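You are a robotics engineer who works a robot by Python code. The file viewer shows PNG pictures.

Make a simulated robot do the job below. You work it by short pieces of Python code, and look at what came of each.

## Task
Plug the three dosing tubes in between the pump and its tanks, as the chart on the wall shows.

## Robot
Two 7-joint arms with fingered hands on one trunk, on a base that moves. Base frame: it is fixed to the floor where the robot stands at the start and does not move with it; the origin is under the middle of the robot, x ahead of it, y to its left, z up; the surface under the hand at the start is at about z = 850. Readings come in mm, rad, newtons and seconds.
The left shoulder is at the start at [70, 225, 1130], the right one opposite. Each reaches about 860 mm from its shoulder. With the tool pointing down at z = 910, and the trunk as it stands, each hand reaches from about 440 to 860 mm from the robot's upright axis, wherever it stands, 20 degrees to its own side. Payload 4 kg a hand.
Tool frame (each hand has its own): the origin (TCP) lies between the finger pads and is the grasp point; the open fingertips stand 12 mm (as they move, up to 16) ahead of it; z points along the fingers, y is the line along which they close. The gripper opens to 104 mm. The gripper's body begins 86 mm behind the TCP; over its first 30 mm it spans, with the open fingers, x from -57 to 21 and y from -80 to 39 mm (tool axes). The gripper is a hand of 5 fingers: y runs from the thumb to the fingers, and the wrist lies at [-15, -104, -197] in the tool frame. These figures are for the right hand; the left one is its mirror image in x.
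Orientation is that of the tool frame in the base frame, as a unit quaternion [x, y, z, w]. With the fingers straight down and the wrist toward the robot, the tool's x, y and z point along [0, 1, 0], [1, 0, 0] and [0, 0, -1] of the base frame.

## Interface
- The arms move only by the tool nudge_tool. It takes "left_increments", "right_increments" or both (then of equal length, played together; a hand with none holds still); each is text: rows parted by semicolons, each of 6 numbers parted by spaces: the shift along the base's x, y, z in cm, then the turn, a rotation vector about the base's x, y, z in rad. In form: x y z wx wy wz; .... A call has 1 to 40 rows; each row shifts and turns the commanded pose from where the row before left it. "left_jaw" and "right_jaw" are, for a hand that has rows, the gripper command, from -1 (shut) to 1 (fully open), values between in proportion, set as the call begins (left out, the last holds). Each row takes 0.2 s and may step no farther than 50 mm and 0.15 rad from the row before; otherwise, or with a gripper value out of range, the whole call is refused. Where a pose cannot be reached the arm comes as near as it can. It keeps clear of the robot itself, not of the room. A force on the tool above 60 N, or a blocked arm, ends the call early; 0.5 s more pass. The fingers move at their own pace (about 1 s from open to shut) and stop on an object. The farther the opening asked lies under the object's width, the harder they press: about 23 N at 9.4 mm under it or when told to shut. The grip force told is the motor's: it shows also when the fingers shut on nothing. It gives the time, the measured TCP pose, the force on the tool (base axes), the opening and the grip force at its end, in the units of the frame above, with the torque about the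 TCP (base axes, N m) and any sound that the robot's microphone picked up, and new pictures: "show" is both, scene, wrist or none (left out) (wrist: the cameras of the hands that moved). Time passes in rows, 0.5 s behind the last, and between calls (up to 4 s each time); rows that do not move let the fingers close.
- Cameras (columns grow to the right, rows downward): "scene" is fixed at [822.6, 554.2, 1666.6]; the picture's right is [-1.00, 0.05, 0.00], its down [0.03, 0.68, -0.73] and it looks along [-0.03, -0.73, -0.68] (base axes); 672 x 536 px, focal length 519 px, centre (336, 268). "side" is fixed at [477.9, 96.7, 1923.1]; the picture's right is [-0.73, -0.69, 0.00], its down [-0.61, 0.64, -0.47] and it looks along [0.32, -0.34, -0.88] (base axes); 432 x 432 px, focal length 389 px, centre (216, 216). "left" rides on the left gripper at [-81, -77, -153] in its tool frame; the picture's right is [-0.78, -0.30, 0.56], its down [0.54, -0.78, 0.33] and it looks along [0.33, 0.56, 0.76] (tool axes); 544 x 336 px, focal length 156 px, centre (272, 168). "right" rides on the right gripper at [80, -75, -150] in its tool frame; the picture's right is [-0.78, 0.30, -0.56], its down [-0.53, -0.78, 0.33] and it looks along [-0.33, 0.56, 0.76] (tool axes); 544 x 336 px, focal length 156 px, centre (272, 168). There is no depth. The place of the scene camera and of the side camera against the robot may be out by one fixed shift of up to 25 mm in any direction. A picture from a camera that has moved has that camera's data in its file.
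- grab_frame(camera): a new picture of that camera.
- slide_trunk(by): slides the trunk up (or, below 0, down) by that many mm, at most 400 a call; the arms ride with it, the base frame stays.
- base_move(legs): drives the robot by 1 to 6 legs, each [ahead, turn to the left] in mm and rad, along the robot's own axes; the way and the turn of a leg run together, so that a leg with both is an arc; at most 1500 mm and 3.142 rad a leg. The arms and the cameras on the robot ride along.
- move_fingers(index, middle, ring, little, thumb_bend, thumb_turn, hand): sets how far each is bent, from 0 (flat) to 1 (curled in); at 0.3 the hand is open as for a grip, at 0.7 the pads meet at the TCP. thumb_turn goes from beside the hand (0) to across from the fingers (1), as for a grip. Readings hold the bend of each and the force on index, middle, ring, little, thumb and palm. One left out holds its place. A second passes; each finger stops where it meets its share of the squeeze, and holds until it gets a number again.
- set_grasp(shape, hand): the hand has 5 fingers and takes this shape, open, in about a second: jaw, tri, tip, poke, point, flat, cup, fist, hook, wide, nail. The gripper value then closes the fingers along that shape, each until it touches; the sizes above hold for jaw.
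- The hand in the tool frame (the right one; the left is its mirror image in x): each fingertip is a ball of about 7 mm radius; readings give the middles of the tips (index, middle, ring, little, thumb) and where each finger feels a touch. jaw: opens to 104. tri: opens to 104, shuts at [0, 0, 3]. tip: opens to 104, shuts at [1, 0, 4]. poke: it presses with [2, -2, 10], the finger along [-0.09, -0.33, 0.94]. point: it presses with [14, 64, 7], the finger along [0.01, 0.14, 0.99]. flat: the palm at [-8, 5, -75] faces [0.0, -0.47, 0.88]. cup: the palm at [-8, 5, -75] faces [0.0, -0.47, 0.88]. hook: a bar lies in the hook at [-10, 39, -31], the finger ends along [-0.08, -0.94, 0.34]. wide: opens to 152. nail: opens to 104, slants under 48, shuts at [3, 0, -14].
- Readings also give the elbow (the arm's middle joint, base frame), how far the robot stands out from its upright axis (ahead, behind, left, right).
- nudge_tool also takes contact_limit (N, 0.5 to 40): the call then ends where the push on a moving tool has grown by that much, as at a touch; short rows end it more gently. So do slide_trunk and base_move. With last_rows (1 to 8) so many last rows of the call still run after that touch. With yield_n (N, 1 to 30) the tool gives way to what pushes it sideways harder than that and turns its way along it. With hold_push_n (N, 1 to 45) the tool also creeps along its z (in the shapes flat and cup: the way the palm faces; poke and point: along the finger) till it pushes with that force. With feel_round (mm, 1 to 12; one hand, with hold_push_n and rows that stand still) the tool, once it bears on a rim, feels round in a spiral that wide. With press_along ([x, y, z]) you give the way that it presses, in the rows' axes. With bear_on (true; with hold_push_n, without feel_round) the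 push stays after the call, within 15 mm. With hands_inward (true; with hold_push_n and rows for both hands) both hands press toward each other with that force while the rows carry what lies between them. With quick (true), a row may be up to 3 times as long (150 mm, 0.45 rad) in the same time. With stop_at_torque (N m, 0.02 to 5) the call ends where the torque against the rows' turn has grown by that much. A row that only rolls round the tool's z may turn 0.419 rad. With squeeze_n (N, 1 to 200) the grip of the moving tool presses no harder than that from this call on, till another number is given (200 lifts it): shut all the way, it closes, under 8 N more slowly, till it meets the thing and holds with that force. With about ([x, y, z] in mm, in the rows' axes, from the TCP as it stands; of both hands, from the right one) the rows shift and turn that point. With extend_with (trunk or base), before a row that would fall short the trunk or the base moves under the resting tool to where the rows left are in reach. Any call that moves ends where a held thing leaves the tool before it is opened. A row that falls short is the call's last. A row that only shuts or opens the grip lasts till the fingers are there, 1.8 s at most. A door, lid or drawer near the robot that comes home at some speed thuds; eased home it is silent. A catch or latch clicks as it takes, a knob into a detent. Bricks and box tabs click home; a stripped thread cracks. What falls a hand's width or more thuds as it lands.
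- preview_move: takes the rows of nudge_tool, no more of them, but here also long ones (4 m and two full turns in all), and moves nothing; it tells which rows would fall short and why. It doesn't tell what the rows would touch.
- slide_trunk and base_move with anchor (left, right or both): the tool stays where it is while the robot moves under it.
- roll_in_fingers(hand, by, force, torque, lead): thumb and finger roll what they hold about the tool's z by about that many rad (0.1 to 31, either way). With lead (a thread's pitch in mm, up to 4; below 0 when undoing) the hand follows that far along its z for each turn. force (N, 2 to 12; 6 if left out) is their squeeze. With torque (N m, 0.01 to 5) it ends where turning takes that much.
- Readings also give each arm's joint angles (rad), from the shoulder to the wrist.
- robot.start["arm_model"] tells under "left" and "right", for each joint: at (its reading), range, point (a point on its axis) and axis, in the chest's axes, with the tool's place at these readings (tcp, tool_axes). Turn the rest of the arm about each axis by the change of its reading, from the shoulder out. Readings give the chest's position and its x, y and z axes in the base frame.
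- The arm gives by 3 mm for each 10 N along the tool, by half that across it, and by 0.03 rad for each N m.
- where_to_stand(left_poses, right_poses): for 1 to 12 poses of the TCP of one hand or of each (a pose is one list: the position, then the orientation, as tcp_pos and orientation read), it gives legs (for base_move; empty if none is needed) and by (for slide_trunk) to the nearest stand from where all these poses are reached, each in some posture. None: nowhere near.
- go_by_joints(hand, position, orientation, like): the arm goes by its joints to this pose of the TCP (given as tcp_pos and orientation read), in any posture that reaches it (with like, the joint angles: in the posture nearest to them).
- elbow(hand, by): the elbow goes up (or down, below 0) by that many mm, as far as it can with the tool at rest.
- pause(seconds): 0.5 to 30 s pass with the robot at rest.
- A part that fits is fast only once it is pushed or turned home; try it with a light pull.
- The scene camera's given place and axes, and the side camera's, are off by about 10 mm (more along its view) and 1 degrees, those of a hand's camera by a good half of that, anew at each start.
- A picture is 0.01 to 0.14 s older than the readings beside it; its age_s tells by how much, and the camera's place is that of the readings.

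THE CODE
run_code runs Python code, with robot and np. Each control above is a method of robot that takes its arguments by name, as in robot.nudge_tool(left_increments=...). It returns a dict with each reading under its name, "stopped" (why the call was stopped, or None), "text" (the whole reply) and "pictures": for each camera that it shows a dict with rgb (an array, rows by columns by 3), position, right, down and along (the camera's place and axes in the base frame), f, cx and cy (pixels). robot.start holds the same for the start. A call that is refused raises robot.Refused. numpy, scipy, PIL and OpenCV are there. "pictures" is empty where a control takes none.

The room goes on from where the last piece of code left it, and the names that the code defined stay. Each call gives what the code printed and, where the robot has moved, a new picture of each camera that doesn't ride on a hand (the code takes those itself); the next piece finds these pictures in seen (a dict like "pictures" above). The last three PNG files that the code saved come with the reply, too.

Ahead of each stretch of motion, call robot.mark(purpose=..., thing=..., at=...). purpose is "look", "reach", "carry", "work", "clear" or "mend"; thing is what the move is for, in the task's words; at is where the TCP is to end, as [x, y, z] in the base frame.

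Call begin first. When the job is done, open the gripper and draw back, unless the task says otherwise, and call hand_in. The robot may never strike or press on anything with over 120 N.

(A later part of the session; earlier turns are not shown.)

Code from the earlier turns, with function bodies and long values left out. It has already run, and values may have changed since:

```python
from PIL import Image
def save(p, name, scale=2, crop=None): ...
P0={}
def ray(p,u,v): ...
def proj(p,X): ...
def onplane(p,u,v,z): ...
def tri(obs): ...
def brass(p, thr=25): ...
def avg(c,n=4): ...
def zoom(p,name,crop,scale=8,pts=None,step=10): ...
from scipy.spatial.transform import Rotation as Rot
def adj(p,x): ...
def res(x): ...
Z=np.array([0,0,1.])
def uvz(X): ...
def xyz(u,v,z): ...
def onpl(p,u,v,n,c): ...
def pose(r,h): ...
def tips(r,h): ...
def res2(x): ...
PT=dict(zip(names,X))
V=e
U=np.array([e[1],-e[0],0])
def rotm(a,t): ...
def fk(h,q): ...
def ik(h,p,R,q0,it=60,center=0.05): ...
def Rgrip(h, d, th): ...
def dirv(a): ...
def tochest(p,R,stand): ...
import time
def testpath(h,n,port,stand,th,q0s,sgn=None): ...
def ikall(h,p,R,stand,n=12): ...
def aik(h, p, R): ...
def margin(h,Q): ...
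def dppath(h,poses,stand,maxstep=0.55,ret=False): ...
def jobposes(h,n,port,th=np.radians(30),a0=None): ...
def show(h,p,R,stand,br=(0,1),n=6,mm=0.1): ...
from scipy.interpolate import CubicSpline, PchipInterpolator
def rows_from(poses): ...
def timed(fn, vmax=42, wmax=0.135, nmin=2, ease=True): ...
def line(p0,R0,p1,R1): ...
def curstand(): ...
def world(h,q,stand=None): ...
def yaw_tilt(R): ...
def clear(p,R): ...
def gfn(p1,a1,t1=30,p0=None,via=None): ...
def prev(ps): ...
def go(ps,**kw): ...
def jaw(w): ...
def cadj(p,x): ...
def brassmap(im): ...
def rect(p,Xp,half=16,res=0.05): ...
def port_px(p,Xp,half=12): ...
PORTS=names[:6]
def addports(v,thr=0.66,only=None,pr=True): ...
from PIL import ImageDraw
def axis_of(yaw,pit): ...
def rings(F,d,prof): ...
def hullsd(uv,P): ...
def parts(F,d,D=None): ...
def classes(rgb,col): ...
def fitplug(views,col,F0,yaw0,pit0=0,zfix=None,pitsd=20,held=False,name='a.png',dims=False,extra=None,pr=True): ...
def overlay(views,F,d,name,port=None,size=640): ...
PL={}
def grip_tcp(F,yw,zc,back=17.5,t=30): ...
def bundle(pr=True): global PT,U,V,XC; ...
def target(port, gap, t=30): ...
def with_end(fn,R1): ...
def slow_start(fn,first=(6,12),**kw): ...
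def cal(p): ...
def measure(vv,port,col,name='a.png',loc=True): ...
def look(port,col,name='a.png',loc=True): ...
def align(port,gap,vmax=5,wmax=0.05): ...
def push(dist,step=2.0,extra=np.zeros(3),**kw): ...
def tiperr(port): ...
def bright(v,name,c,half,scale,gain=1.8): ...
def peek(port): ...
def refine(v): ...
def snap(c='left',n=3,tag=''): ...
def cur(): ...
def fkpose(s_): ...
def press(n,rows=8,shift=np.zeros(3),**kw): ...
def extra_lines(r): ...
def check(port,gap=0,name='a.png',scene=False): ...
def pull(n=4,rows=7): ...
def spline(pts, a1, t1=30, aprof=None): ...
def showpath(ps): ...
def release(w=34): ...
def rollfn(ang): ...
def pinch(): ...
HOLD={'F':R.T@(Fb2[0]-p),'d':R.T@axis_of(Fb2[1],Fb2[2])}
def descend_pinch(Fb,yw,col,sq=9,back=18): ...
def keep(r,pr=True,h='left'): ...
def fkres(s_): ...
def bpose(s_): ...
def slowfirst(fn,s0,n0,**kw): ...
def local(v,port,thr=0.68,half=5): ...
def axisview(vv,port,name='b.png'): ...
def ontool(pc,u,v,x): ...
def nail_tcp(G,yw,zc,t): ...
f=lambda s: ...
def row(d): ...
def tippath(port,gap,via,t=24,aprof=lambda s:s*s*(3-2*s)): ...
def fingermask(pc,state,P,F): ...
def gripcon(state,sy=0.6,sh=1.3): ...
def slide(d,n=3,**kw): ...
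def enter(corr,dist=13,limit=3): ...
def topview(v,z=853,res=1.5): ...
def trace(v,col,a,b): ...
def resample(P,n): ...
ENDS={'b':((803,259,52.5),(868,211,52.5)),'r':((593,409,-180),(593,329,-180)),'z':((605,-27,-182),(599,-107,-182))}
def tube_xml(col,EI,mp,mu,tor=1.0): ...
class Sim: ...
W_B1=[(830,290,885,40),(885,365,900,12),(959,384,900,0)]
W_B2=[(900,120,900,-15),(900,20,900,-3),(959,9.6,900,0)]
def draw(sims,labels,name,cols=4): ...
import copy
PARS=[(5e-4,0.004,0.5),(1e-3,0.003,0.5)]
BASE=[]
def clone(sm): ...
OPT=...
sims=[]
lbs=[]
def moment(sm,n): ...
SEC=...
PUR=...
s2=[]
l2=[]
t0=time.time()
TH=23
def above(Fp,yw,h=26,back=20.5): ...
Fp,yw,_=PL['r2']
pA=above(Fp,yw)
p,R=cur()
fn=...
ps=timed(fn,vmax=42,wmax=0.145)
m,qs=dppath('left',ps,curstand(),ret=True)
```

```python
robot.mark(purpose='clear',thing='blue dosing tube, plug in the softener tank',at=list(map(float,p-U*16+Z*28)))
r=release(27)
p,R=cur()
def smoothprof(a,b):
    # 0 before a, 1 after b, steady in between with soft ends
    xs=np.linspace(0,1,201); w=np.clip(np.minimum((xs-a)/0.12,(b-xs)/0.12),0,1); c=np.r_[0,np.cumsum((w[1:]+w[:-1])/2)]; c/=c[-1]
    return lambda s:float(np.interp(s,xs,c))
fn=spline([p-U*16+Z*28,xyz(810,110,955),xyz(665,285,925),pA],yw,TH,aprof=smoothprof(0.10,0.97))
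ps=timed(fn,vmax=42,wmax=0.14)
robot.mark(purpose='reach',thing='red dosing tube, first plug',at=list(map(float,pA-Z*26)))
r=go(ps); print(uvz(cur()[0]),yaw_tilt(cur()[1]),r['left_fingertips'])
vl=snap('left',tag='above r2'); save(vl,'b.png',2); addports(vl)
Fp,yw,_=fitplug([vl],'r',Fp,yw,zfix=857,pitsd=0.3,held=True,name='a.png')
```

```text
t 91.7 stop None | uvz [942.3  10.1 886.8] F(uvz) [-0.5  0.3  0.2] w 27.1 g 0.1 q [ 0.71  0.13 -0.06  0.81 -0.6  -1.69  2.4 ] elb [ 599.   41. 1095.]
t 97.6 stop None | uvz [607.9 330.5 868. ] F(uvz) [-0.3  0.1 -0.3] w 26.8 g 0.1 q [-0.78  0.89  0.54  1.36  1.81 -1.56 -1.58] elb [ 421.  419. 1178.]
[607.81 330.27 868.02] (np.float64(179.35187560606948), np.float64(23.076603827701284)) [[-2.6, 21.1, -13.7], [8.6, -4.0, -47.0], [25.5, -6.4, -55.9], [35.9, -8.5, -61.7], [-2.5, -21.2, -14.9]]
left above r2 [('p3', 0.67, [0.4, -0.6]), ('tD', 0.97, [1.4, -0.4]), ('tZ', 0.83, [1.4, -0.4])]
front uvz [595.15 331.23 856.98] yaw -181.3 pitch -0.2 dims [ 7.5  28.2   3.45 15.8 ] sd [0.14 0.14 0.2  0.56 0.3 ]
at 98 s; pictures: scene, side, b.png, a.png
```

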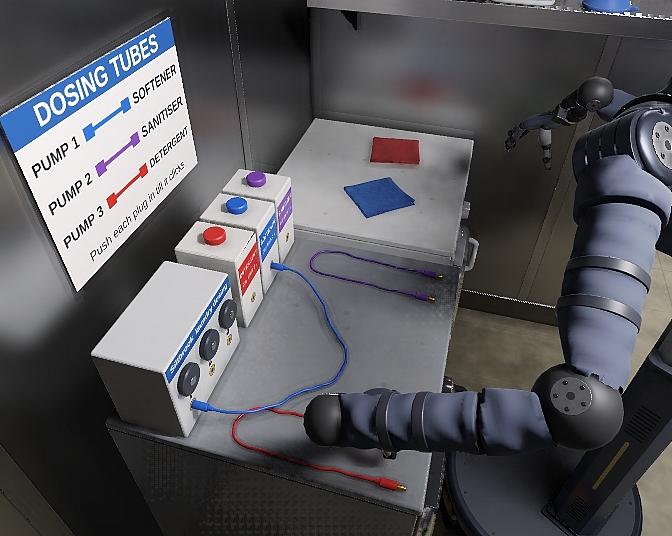

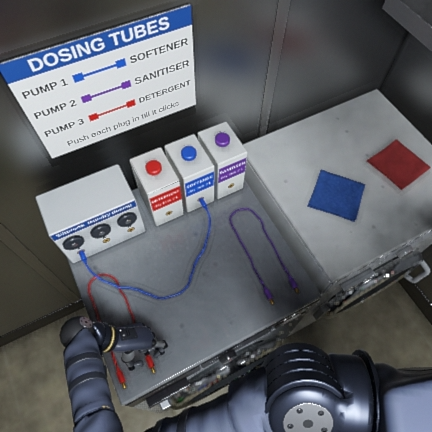

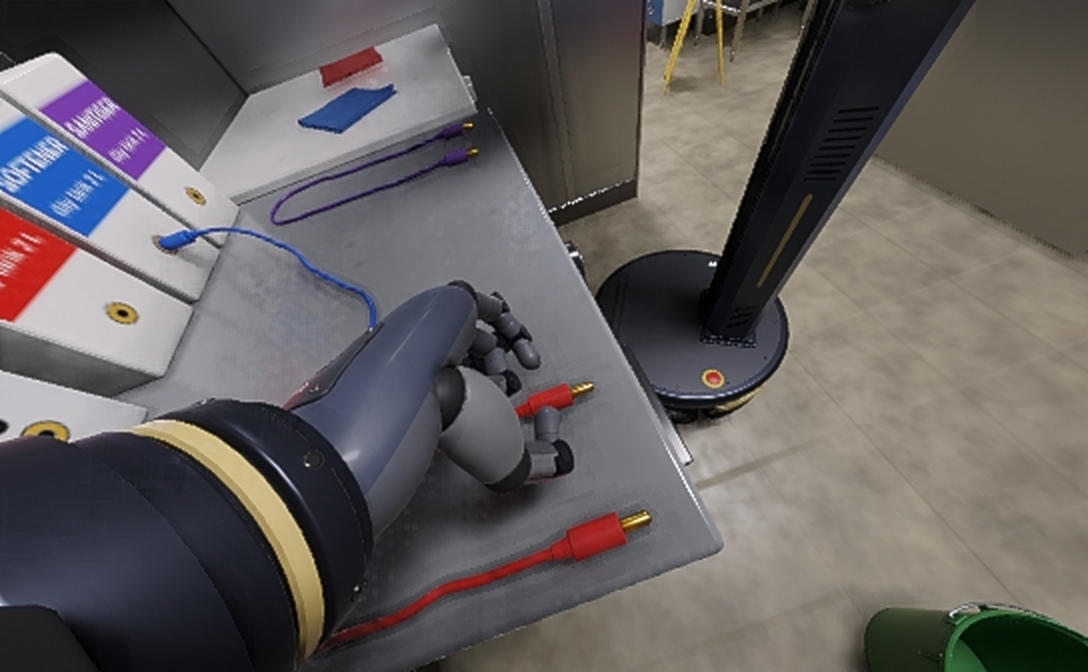

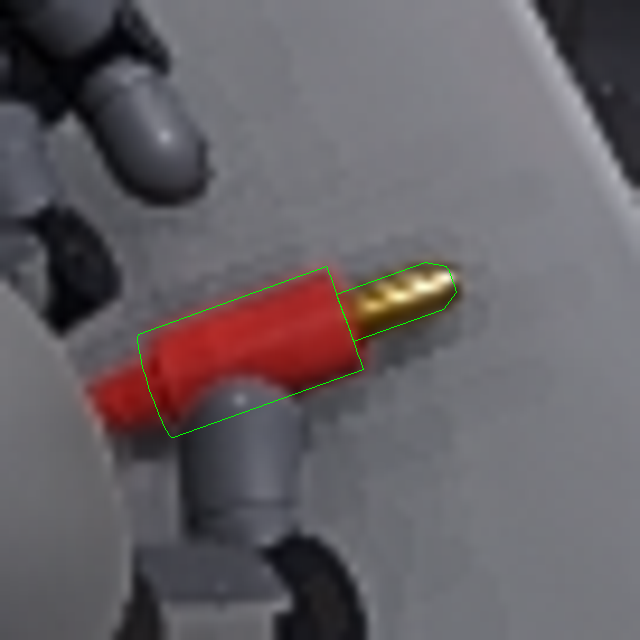

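```python
def nail_down(Fp,yw,col,back=20.5,hyaw=None):
    hyaw=yw if hyaw is None else hyaw
    pG=nail_tcp(Fp-dirv(yw)*back,hyaw,852.0,TH)
    f0=gfn(pG,hyaw,TH,via=[pG+Z*22,pG+Z*14]); f=lambda s:(f0(s)[0],f0(min(1,s*1.7))[1])
    r=go(timed(f,vmax=5,wmax=0.05,ease=False),contact_limit=2.5); p,R=cur(); T=np.array(r['left_fingertips'])
    print('   tips',uvz(p+T[[0,4]]@R.T).round(1).tolist(),r['left_finger forces'],r.get('left_touch'))
    vl=snap('left'); F1=fitplug([vl],col,Fp,yw,zfix=857,pitsd=0.3,held=True,name='a.png'); mid=p+R@(T[0]+T[4])/2; d=dirv(F1[1])
    e=F1[0]-mid; print('   grip behind front %.1f, side %.1f, tips z %.1f'%(e@d,e@np.cross(Z,d),mid[2]))
    return F1,(17.5<e@d<24.5 and abs(e@np.cross(Z,d))<4.5 and mid[2]<860.3)
def nail_pinch(F1,col,sq=14):
    r=keep(robot.nudge_tool(left_increments='0 0 0 0 0 0',left_jaw=-1,squeeze_n=sq)); p,R=cur(); T=np.array(r['left_fingertips'])
    print('   ',T[[0,4]].tolist(),r['left_finger forces'],r.get('left_touch')); extra_lines(r)
    tc=r.get('left_touch')
    if tc and tc[0] and tc[4]: print('   contact z',uvz(p+R@(np.array(tc[0])+np.array(tc[4]))/2))
    vl=snap('left'); F2=fitplug([vl],col,F1[0],F1[1],zfix=857.3,pitsd=0.3,held=True,name='b.png')
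    HOLD.update(F=R.T@(F2[0]+Z*0.8-p),d=R.T@axis_of(F2[1],0)); print(HOLD); return r
F1,ok=nail_down(Fp+dirv(yw)*0.6,yw,'r'); print(ok)
if ok: r=nail_pinch(F1,'r')
```

```text
t 99.6 stop stopped in row 7 (left hand): the force on the tool changed by as much as was asked; the commanded pose now lies on the row's line, as far along as the tool got | uvz [611.9 331.3 844.8] F(uvz) [0.7 1.2 2.1] w 27.0 g 0.0 q [-0.7   0.89  0.46  1.27  1.77 -1.54 -1.62] elb [ 431.  412. 1166.]
   tips [[615.8, 311.4, 858.5], [617.0, 351.7, 859.7]] [1.0, 0.0, 0.0, 0.0, 0.2, 0.0] [[3.1, 18.2, -8.5], None, None, None, None]
front uvz [594.08 330.87 857.13] yaw -181.3 pitch -0.1 dims [ 7.5  28.2   3.45 15.8 ] sd [0.12 0.13 0.2  0.41 0.3 ]
   grip behind front 22.3, side 1.2, tips z 859.1
True
t 100.4 stop None | uvz [612.  331.1 844.8] F(uvz) [ 0.2 -0.5  1.8] w 16.1 g 0.1 q [-0.69  0.89  0.46  1.27  1.77 -1.54 -1.62] elb [ 431.  412. 1166.]
    [[-2.9, 13.2, -14.9], [-2.4, -15.5, -15.0]] [1.0, 0.0, 0.1, 0.0, 0.3, 0.0] [[1.6, 15.8, -7.9], None, None, None, None]
   >> []
front uvz [594.09 331.97 857.43] yaw -183.2 pitch -0.2 dims [ 7.5  28.2   3.45 15.8 ] sd [0.12 0.13 0.2  0.47 0.3 ]
{'F': array([-22.15,  -0.6 ,  -5.06]), 'd': array([-0.92, -0.04,  0.39])}
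at 101 s; pictures: scene, side, a.png, b.png
```

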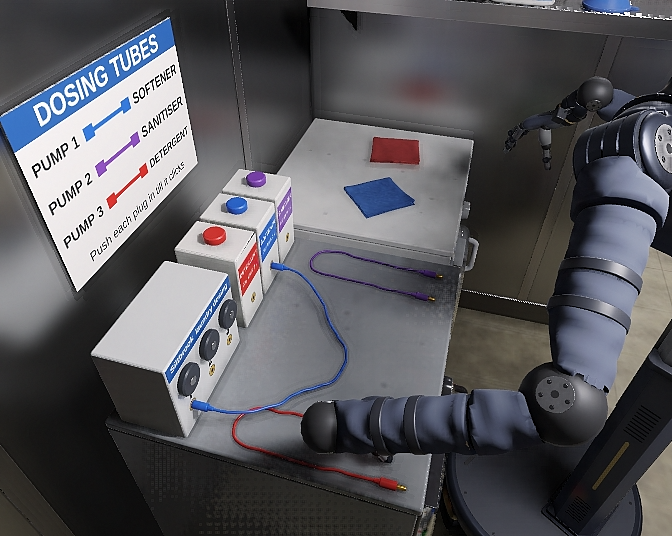

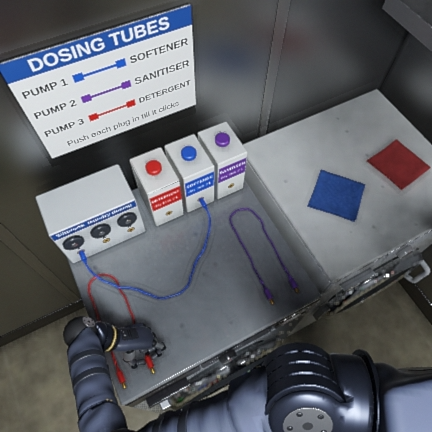

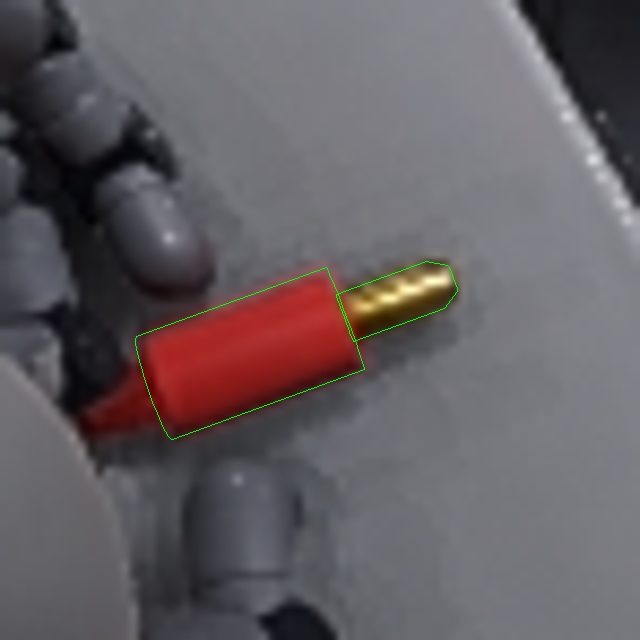

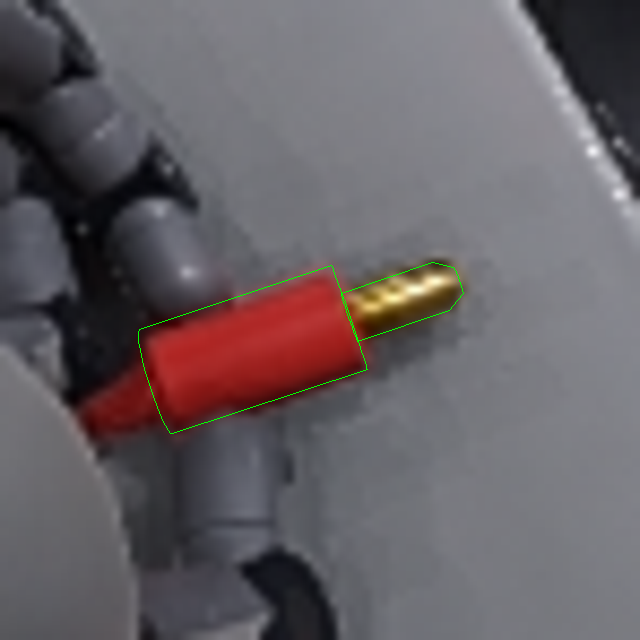

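```python
def gripinfo(r,F1,col):
    p,R=cur(); T=np.array(r['left_fingertips']); tc=r.get('left_touch')
    print('   ',T[[0,4]].tolist(),r['left_finger forces'],tc); extra_lines(r)
    if tc and tc[0] and tc[4]: print('   contact',uvz(p+R@(np.array(tc[0])+np.array(tc[4]))/2))
    vl=snap('left'); F2=fitplug([vl],col,F1[0],F1[1],zfix=857.3,pitsd=0.3,held=True,name='b.png')
    HOLD.update(F=R.T@(F2[0]+Z*0.8-p),d=R.T@axis_of(F2[1],0)); print(HOLD)
def nail_pinch(F1,col,sq=14):
    r=keep(robot.nudge_tool(left_increments='; '.join([row([0,0,0])]*5),left_jaw=-1,squeeze_n=sq)); gripinfo(r,F1,col); return r
r=keep(robot.pause(seconds=0.6)); gripinfo(r,F1,'r')
```

```text
t 101.1 stop None | uvz [611.9 331.6 844.3] F(uvz) [-0.3  0.2  0.8] w 10.1 g 6.7 q [-0.69  0.89  0.45  1.27  1.77 -1.54 -1.62] elb [ 431.  412. 1166.]
    [[-3.4, 11.9, -14.4], [-2.7, -13.8, -15.8]] [7.8, 0.0, 0.1, 0.0, 7.4, 0.1] [[-3.9, 6.9, -14.4], None, None, None, [-3.5, -7.3, -14.8]]
   >> []
   contact [614.47 331.87 858.9 ]
front uvz [593.58 333.41 857.4 ] yaw -184.8 pitch -0.1 dims [ 7.5  28.2   3.45 15.8 ] sd [0.12 0.13 0.2  0.47 0.3 ]
{'F': array([-22.68,  -1.36,  -5.78]), 'd': array([-0.92, -0.07,  0.39])}
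at 101 s; pictures: scene, side, b.png
```

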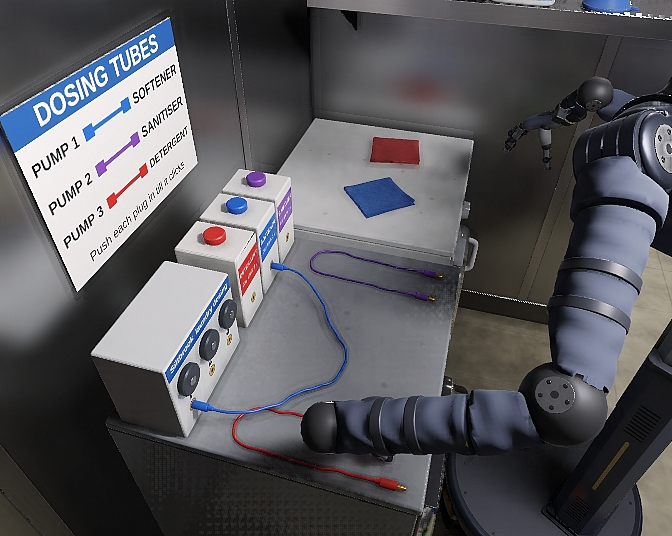

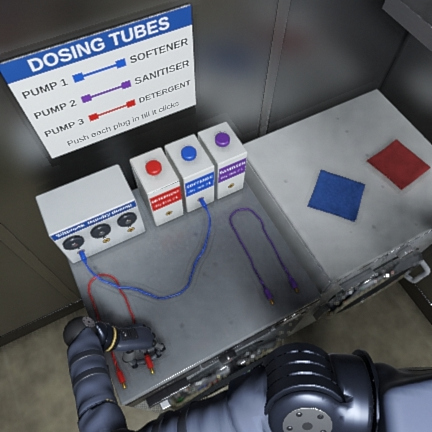

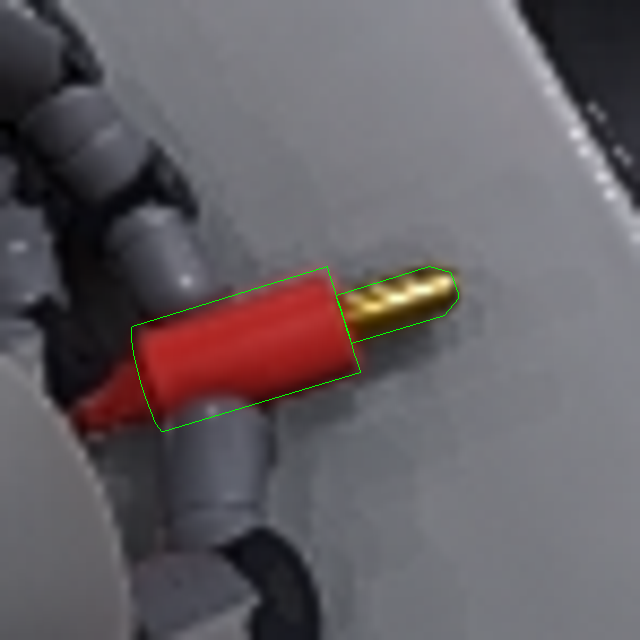

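```python
def carrypath(port,gap,way,t=TH):
    p,R=cur(); F0=p+R@HOLD['F']; d0=R@HOLD['d']; y0=np.degrees(np.arctan2(d0@V,d0@U))
    if y0>90: y0-=360
    p1,R1=target(port,gap,t); Fe=uvz(p1+R1@HOLD['F'])
    W=np.array([np.r_[uvz(F0),y0]]+list(way)+[np.r_[Fe,0]],float)
    tt=np.r_[0,np.cumsum(np.sqrt(np.linalg.norm(np.diff(W*[1,1,1,2],axis=0),axis=1)))]; cs=CubicSpline(tt/tt[-1],W,bc_type='natural')
    Re=rotm(Z,np.radians(-y0))@R; w=Rot.from_matrix(R1@Re.T).as_rotvec()
    def fn(s):
        q=cs(s); Rs=rotm(Z,np.radians(q[3]))@Rot.from_rotvec(w*s).as_matrix()@Re
        return xyz(*q[:3])-Rs@HOLD['F'],Rs
    return fn,p1
def liftfirst(fn,**kw):
    p0=fn(0)[0]; ss=np.linspace(0,0.4,161); dd=np.array([np.linalg.norm(fn(s)[0]-p0) for s in ss]); s_=np.interp([0,3,9,17],np.maximum.accumulate(dd),ss)
    a=[fn(s) for s in s_]; return a[:-1]+timed(lambda s:fn(s_[-1]+(1-s_[-1])*s),**kw)
fn,p1=carrypath('p3',12,[(595,331,878,-183),(606,295,898,-165),(682,172,912,-100),(800,170,912,-35),(895,228,901,-3)])
ps=liftfirst(fn,vmax=32,wmax=0.125); showpath(ps); print(prev(ps))
m,qs=dppath('left',ps,curstand(),ret=True); print(m)
```

```text
[612. 332. 844.] [179.  23.] | [612. 332. 847.] [179.  23.] | [613. 332. 853.] [179.  23.] | [613. 331. 861.] [-180.   23.] | [615. 327. 869.] [-177.   23.] | [617. 319. 876.] [-172.   23.] | [621. 307. 882.] [-165.   23.] | [626. 294. 885.] [-158.   23.] | [631. 281. 888.] [-151.   23.] | [637. 267. 890.] [-144.   23.] | [643. 254. 892.] [-137.   23.] | [650. 241. 893.] [-130.   23.] | [656. 229. 895.] [-124.   23.] | [663. 217. 896.] [-117.   23.] | [671. 207. 896.] [-110.   23.] | [678. 198. 897.] [-103.   23.] | [686. 190. 898.] [-96.  23.] | [694. 183. 898.] [-89.  23.] | [703. 178. 899.] [-82.  23.] | [712. 174. 899.] [-75.  23.] | [722.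 172. 900.] [-68.  23.] | [732. 171. 900.] [-61.  23.] | [743. 171. 900.] [-54.  23.] | [755. 172. 900.] [-47.  23.] | [768. 175. 899.] [-40.  23.] | [781. 179. 898.] [-33.  23.] | [796. 186. 897.] [-26.  23.] | [812. 194. 895.] [-19.  23.] | [830. 205. 892.] [-12.  23.] | [852. 217. 890.] [-5. 23.] | [879. 230. 887.] [ 1. 23.] | [902. 234. 886.] [ 3. 23.] | [913. 234. 886.] [ 4. 23.] | 
True
0.3455859046530762
at 101 s; pictures: scene, side
```

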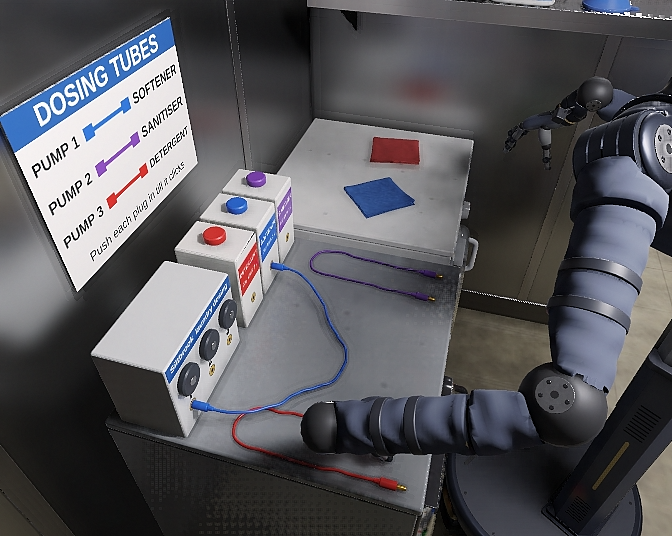

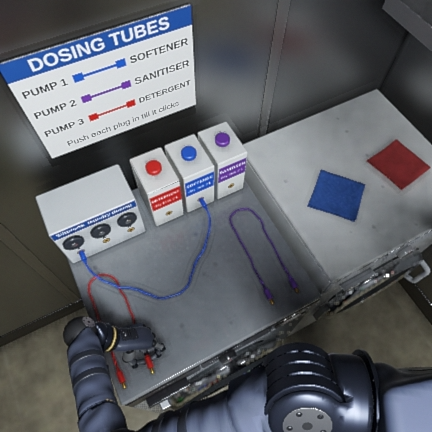

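```python
robot.mark(purpose='carry',thing='red dosing tube, plug to pump port 3',at=list(map(float,p1)))
r=go(ps); print(uvz(cur()[0]),uvz(p1),r['left_fingertips'][0],r['left_fingertips'][4],r['left_finger forces'],r.get('left_touch')); extra_lines(r)
if r['stopped'] is None: F,d,vv=look('p3','r'); axisview(vv,'p3')
```

```text
t 108.0 stop None | uvz [911.4 231.6 885.1] F(uvz) [ 0.2 -0.  -0.7] w 10.8 g 7.0 q [ 0.26  0.28  0.4   1.39 -0.56 -1.5   1.87] elb [ 523.  159. 1030.]
[911.93 231.8  885.41] [912.82 233.99 885.69] [-3.9, 11.4, -15.3] [-3.4, -14.4, -14.4] [5.0, 0.0, 0.0, 0.1, 5.0, 0.0] [[-4.2, 5.1, -15.6], None, None, None, [-3.1, -7.9, -15.2]]
   >> []
port match [(0.64, None), (0.76, [-0.3, 0.1, -0.2])]
front uvz [930.9  231.15 899.68] yaw 2.6 pitch 0.5 dims [ 7.5  28.2   3.45 15.8 ] sd [0.12 0.12 0.22 0.42 0.81]
tip - port (uvz) [-12.61  -1.99  -0.06] in tool [-22.96  -1.89  -5.74] [-0.92 -0.02  0.38] was [-22.68  -1.36  -5.78] [-0.92 -0.07  0.39]
at 108 s; pictures: scene, side, a.png, b.png
```

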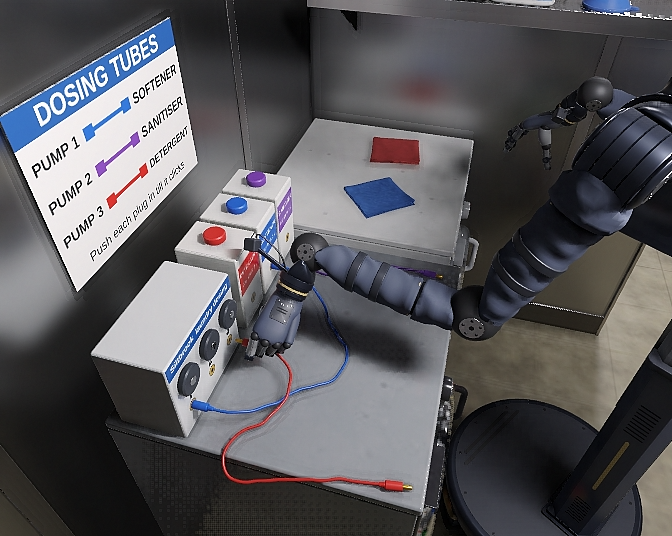

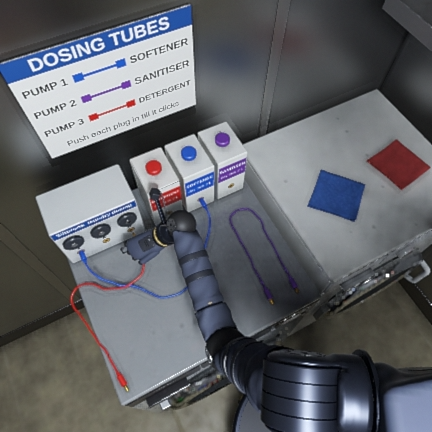

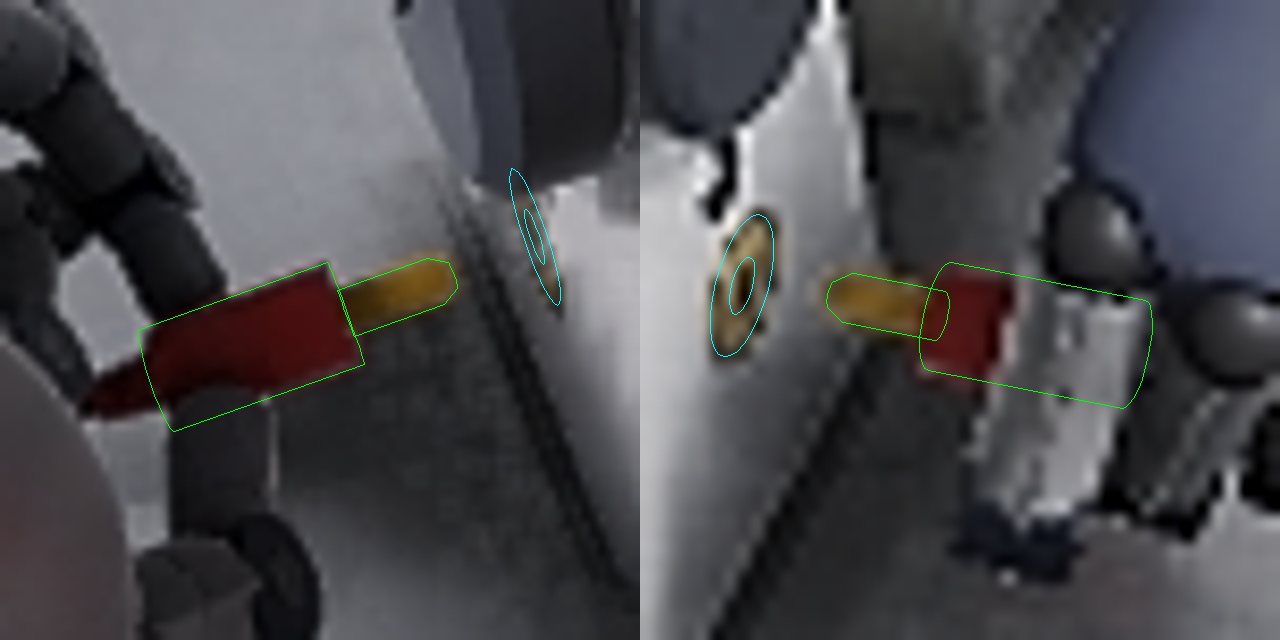

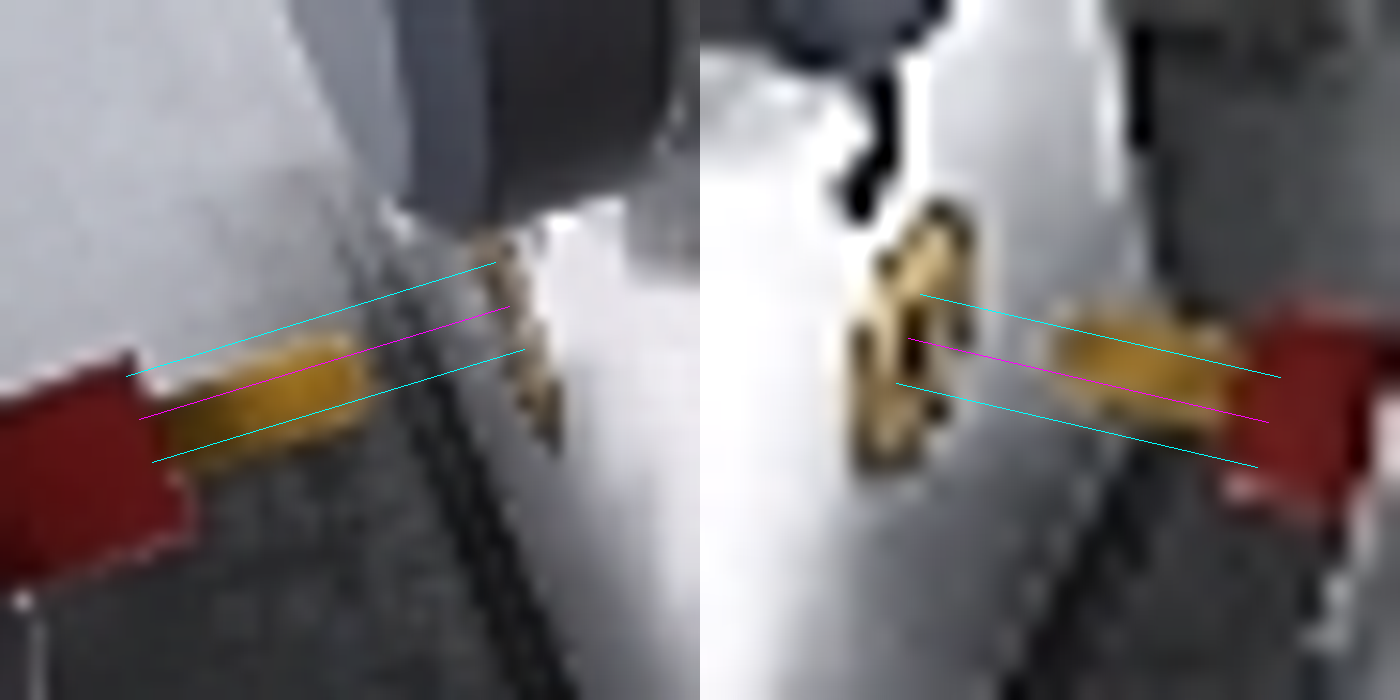

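```python
p0_=cur()[0]; ps=align('p3',6.5,vmax=3); r=go(ps); print('moved',uvz(cur()[0]-p0_),'asked',uvz(ps[-1][0]-ps[0][0]),r['left_finger forces'],r.get('left_touch'))
F,d,vv=look('p3','r'); axisview(vv,'p3')
```

```text
t 108.9 stop None | uvz [918.9 235.8 885.2] F(uvz) [ 0.5 -0.2 -0.2] w 10.7 g 6.4 q [ 0.26  0.3   0.4   1.38 -0.54 -1.48  1.83] elb [ 522.  164. 1029.]
moved [6.46 4.03 0.75] asked [6.02 3.58 0.35] [4.7, 0.1, 0.1, 0.0, 4.8, 0.0] [[-4.4, 6.0, -15.2], None, None, None, [-3.1, -8.0, -15.0]]
port match [(0.54, None), (0.73, [-0.3, 0.1, -0.3])]
front uvz [937.18 234.82 899.85] yaw 0.5 pitch -0.4 dims [ 7.5  28.2   3.45 15.8 ] sd [0.12 0.12 0.23 0.43 0.81]
tip - port (uvz) [-6.3   1.1  -0.14] in tool [-22.57  -1.37  -5.49] [-0.92 -0.01  0.39] was [-22.96  -1.89  -5.74] [-0.92 -0.02  0.38]
at 109 s; pictures: scene, side, a.png, b.png
```

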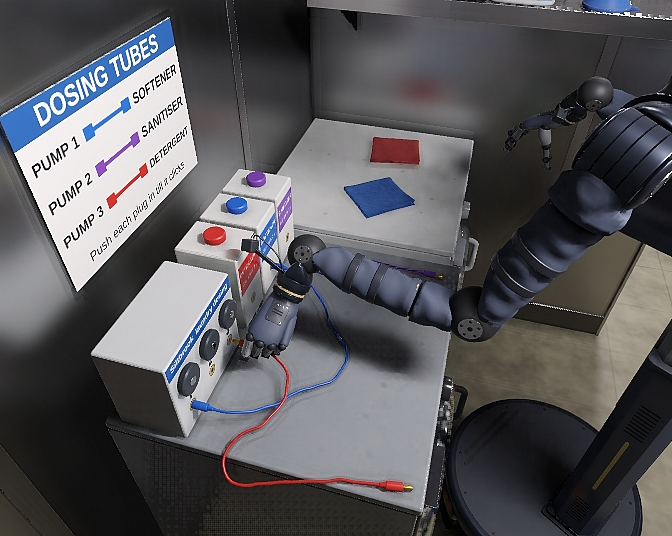

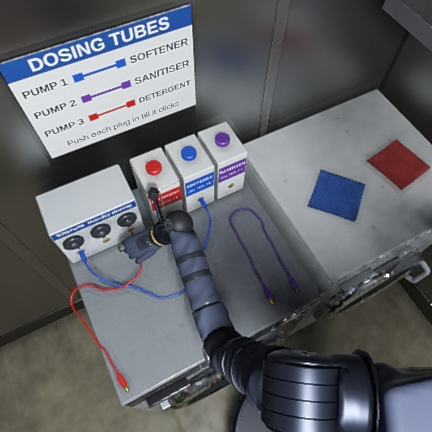

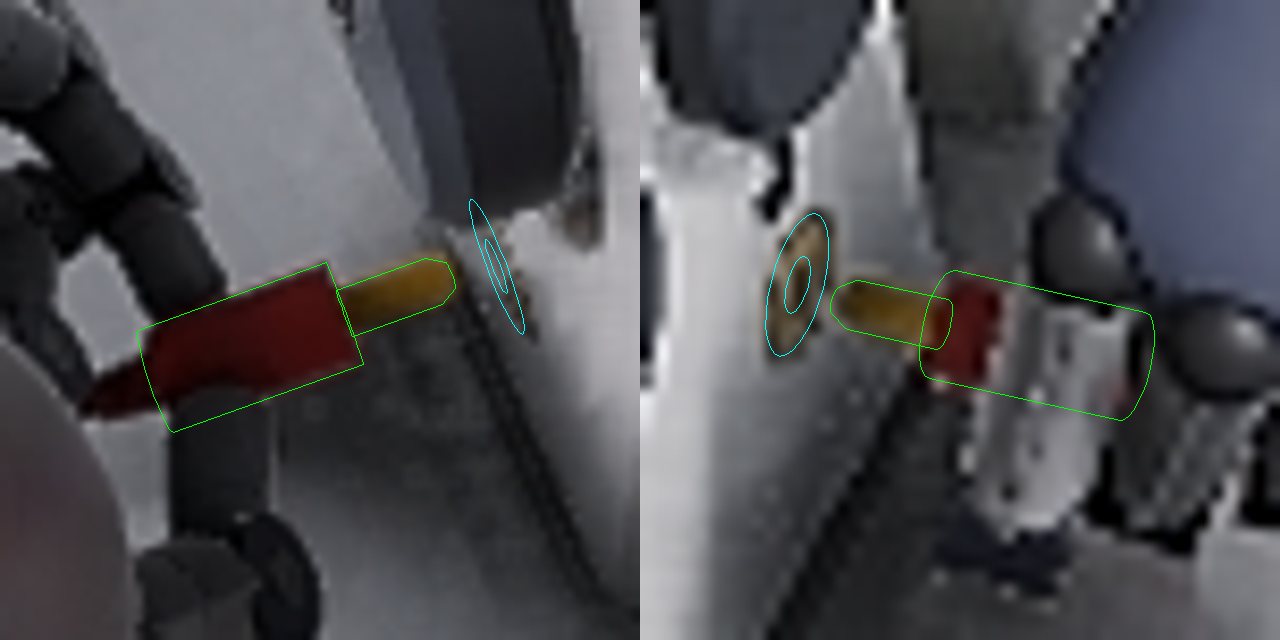

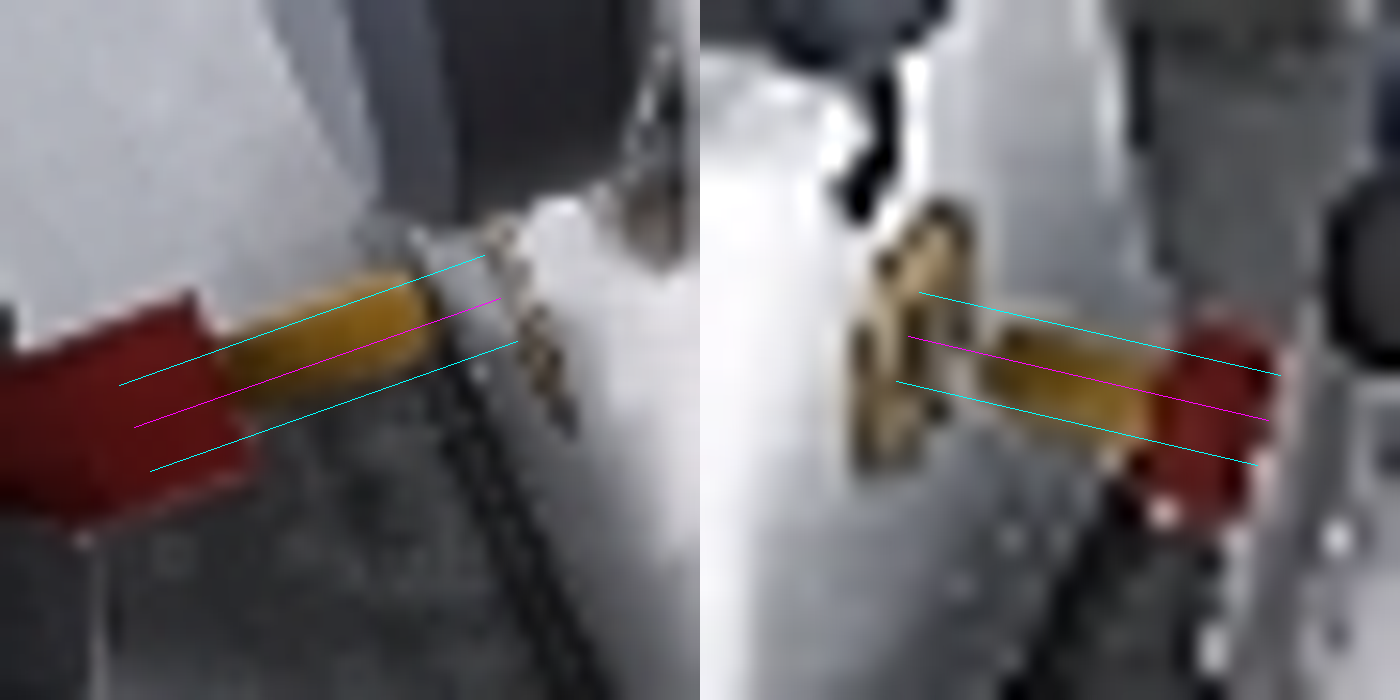

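```python
robot.mark(purpose='work',thing='red dosing tube, push plug into pump port 3',at=list(map(float,cur()[0]+U*22)))
r=enter(-V*1.0-Z*0.4,14.5)
vv=[snap('left'),snap('scene')]; axisview(vv,'p3')
```

```text
t 111.5 stop stopped in row 9 (left hand): the force on the tool changed by as much as was asked; the commanded pose now lies on the row's line, as far along as the tool got | uvz [931.  235.6 885.1] F(uvz) [-2.5  0.7  0.3] w 8.7 g 11.0 q [ 0.3   0.31  0.39  1.32 -0.54 -1.46  1.83] elb [ 536.  162. 1038.]
   moved [12.63 -0.76 -0.42] [931.02 235.07 885.74] [-2.8, 11.3, -13.6] [-3.6, -13.1, -16.2] [9.9, 0.1, 0.0, 0.1, 9.2, 0.1] [[-3.2, 5.6, -14.3], None, None, None, [-2.8, -8.0, -14.8]]
   >> ["stopped in row 9 (left hand): the force on the tool changed by as much as was asked; the commanded pose now lies on the row's line, as far along as the tool got"]
at 111 s; pictures: scene, side, b.png
```

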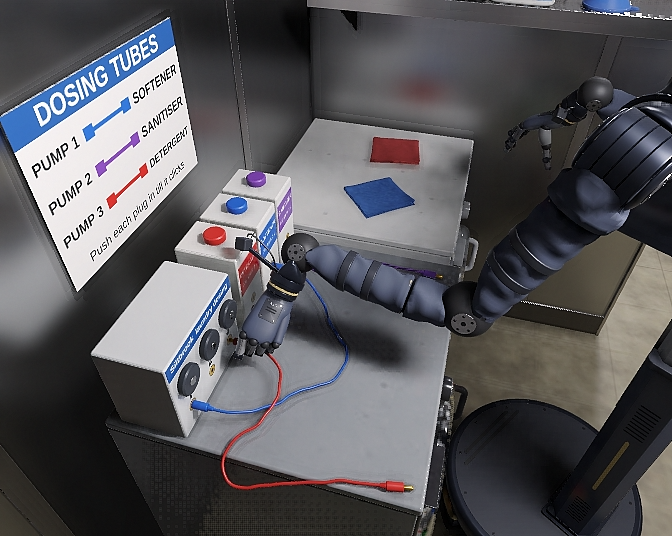

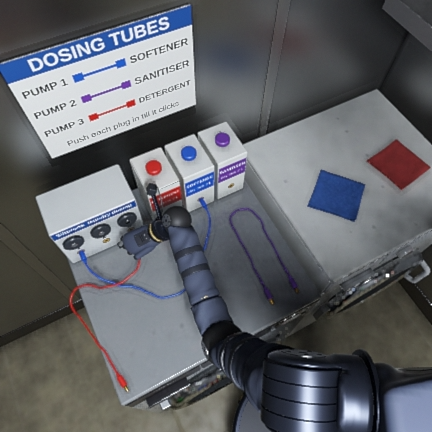

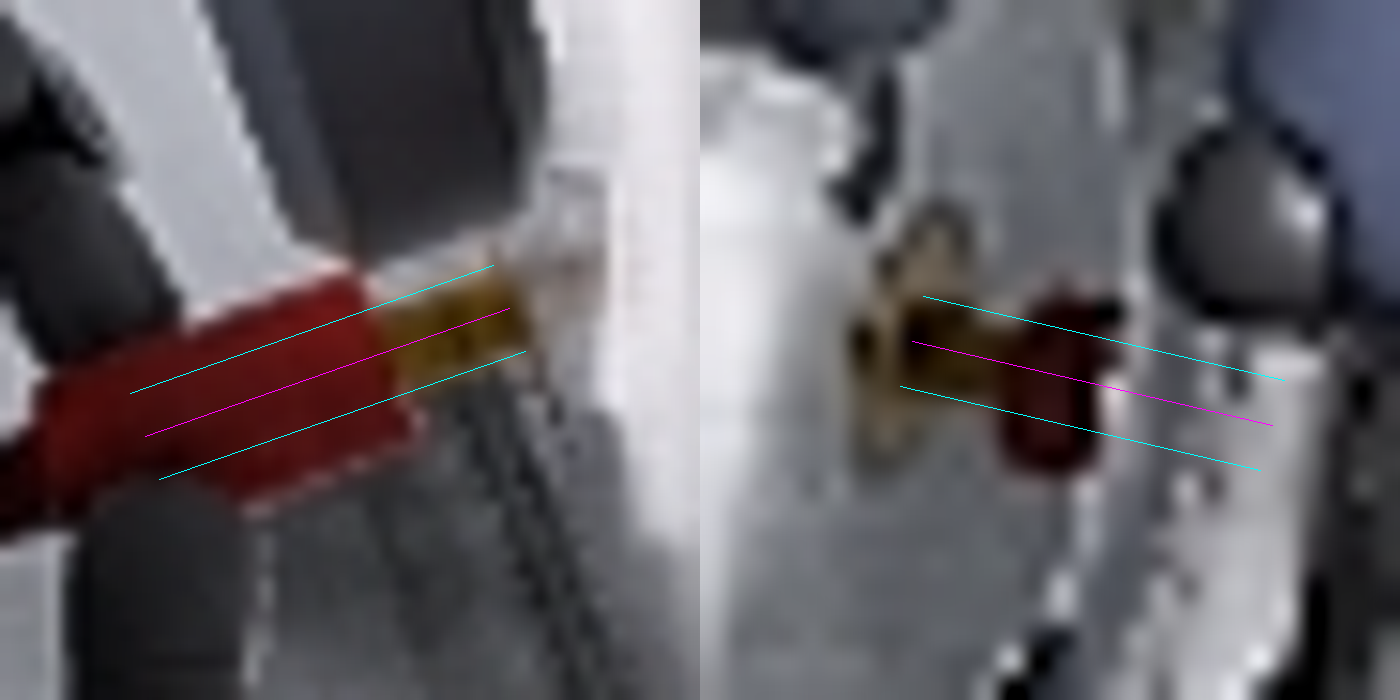

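```python
r=press(20,rows=10,squeeze_n=22)
if 'snap' in r['text'] or 'click' in r['text']:
    robot.mark(purpose='work',thing='red dosing tube, light pull on the plug in pump port 3',at=list(map(float,cur()[0])))
    r=pull()
vv=[snap('left'),snap('scene')]; axisview(vv,'p3')
vd_=snap('side')
Fp,yw,_=fitplug([vv[1],vd_],'r',xyz(590,408,857.5),-165,pitsd=1,name='a.png')
```

```text
t 113.8 stop None | uvz [944.8 234.9 886.8] F(uvz) [-17.5  -0.9   0.8] w 9.0 g 22.4 q [ 0.36  0.33  0.39  1.22 -0.55 -1.43  1.84] elb [ 553.  157. 1047.]
    [944.27 234.36 885.73] tq [ 0.01 -0.22  0.05] [-4.7, 10.5, -13.8] [-1.0, -12.2, -16.7] [20.7, 0.0, 0.0, 0.1, 21.2, 0.0] [[-2.9, 6.9, -14.1], None, None, None, [-1.0, -7.5, -15.2]] [-8.36, 4.05, 0.48]
   >> ['heard: snap']
t 115.3 stop None | uvz [942.4 233.7 886. ] F(uvz) [ 4.7 -0.7  0.2] w 7.8 g 22.2 q [ 0.33  0.32  0.39  1.28 -0.55 -1.44  1.83] elb [ 544.  161. 1042.]
   pull: moved -1.7 [942.56 234.1  885.46] mean [1.07 0.53 0.02]
   >> []
front uvz [583.95 407.23 855.7 ] yaw -168.5 pitch -1.5 dims [ 7.5  28.2   3.45 15.8 ] sd [0.16 0.17 0.41 0.54 0.81]
at 115 s; pictures: scene, side, b.png, a.png
```

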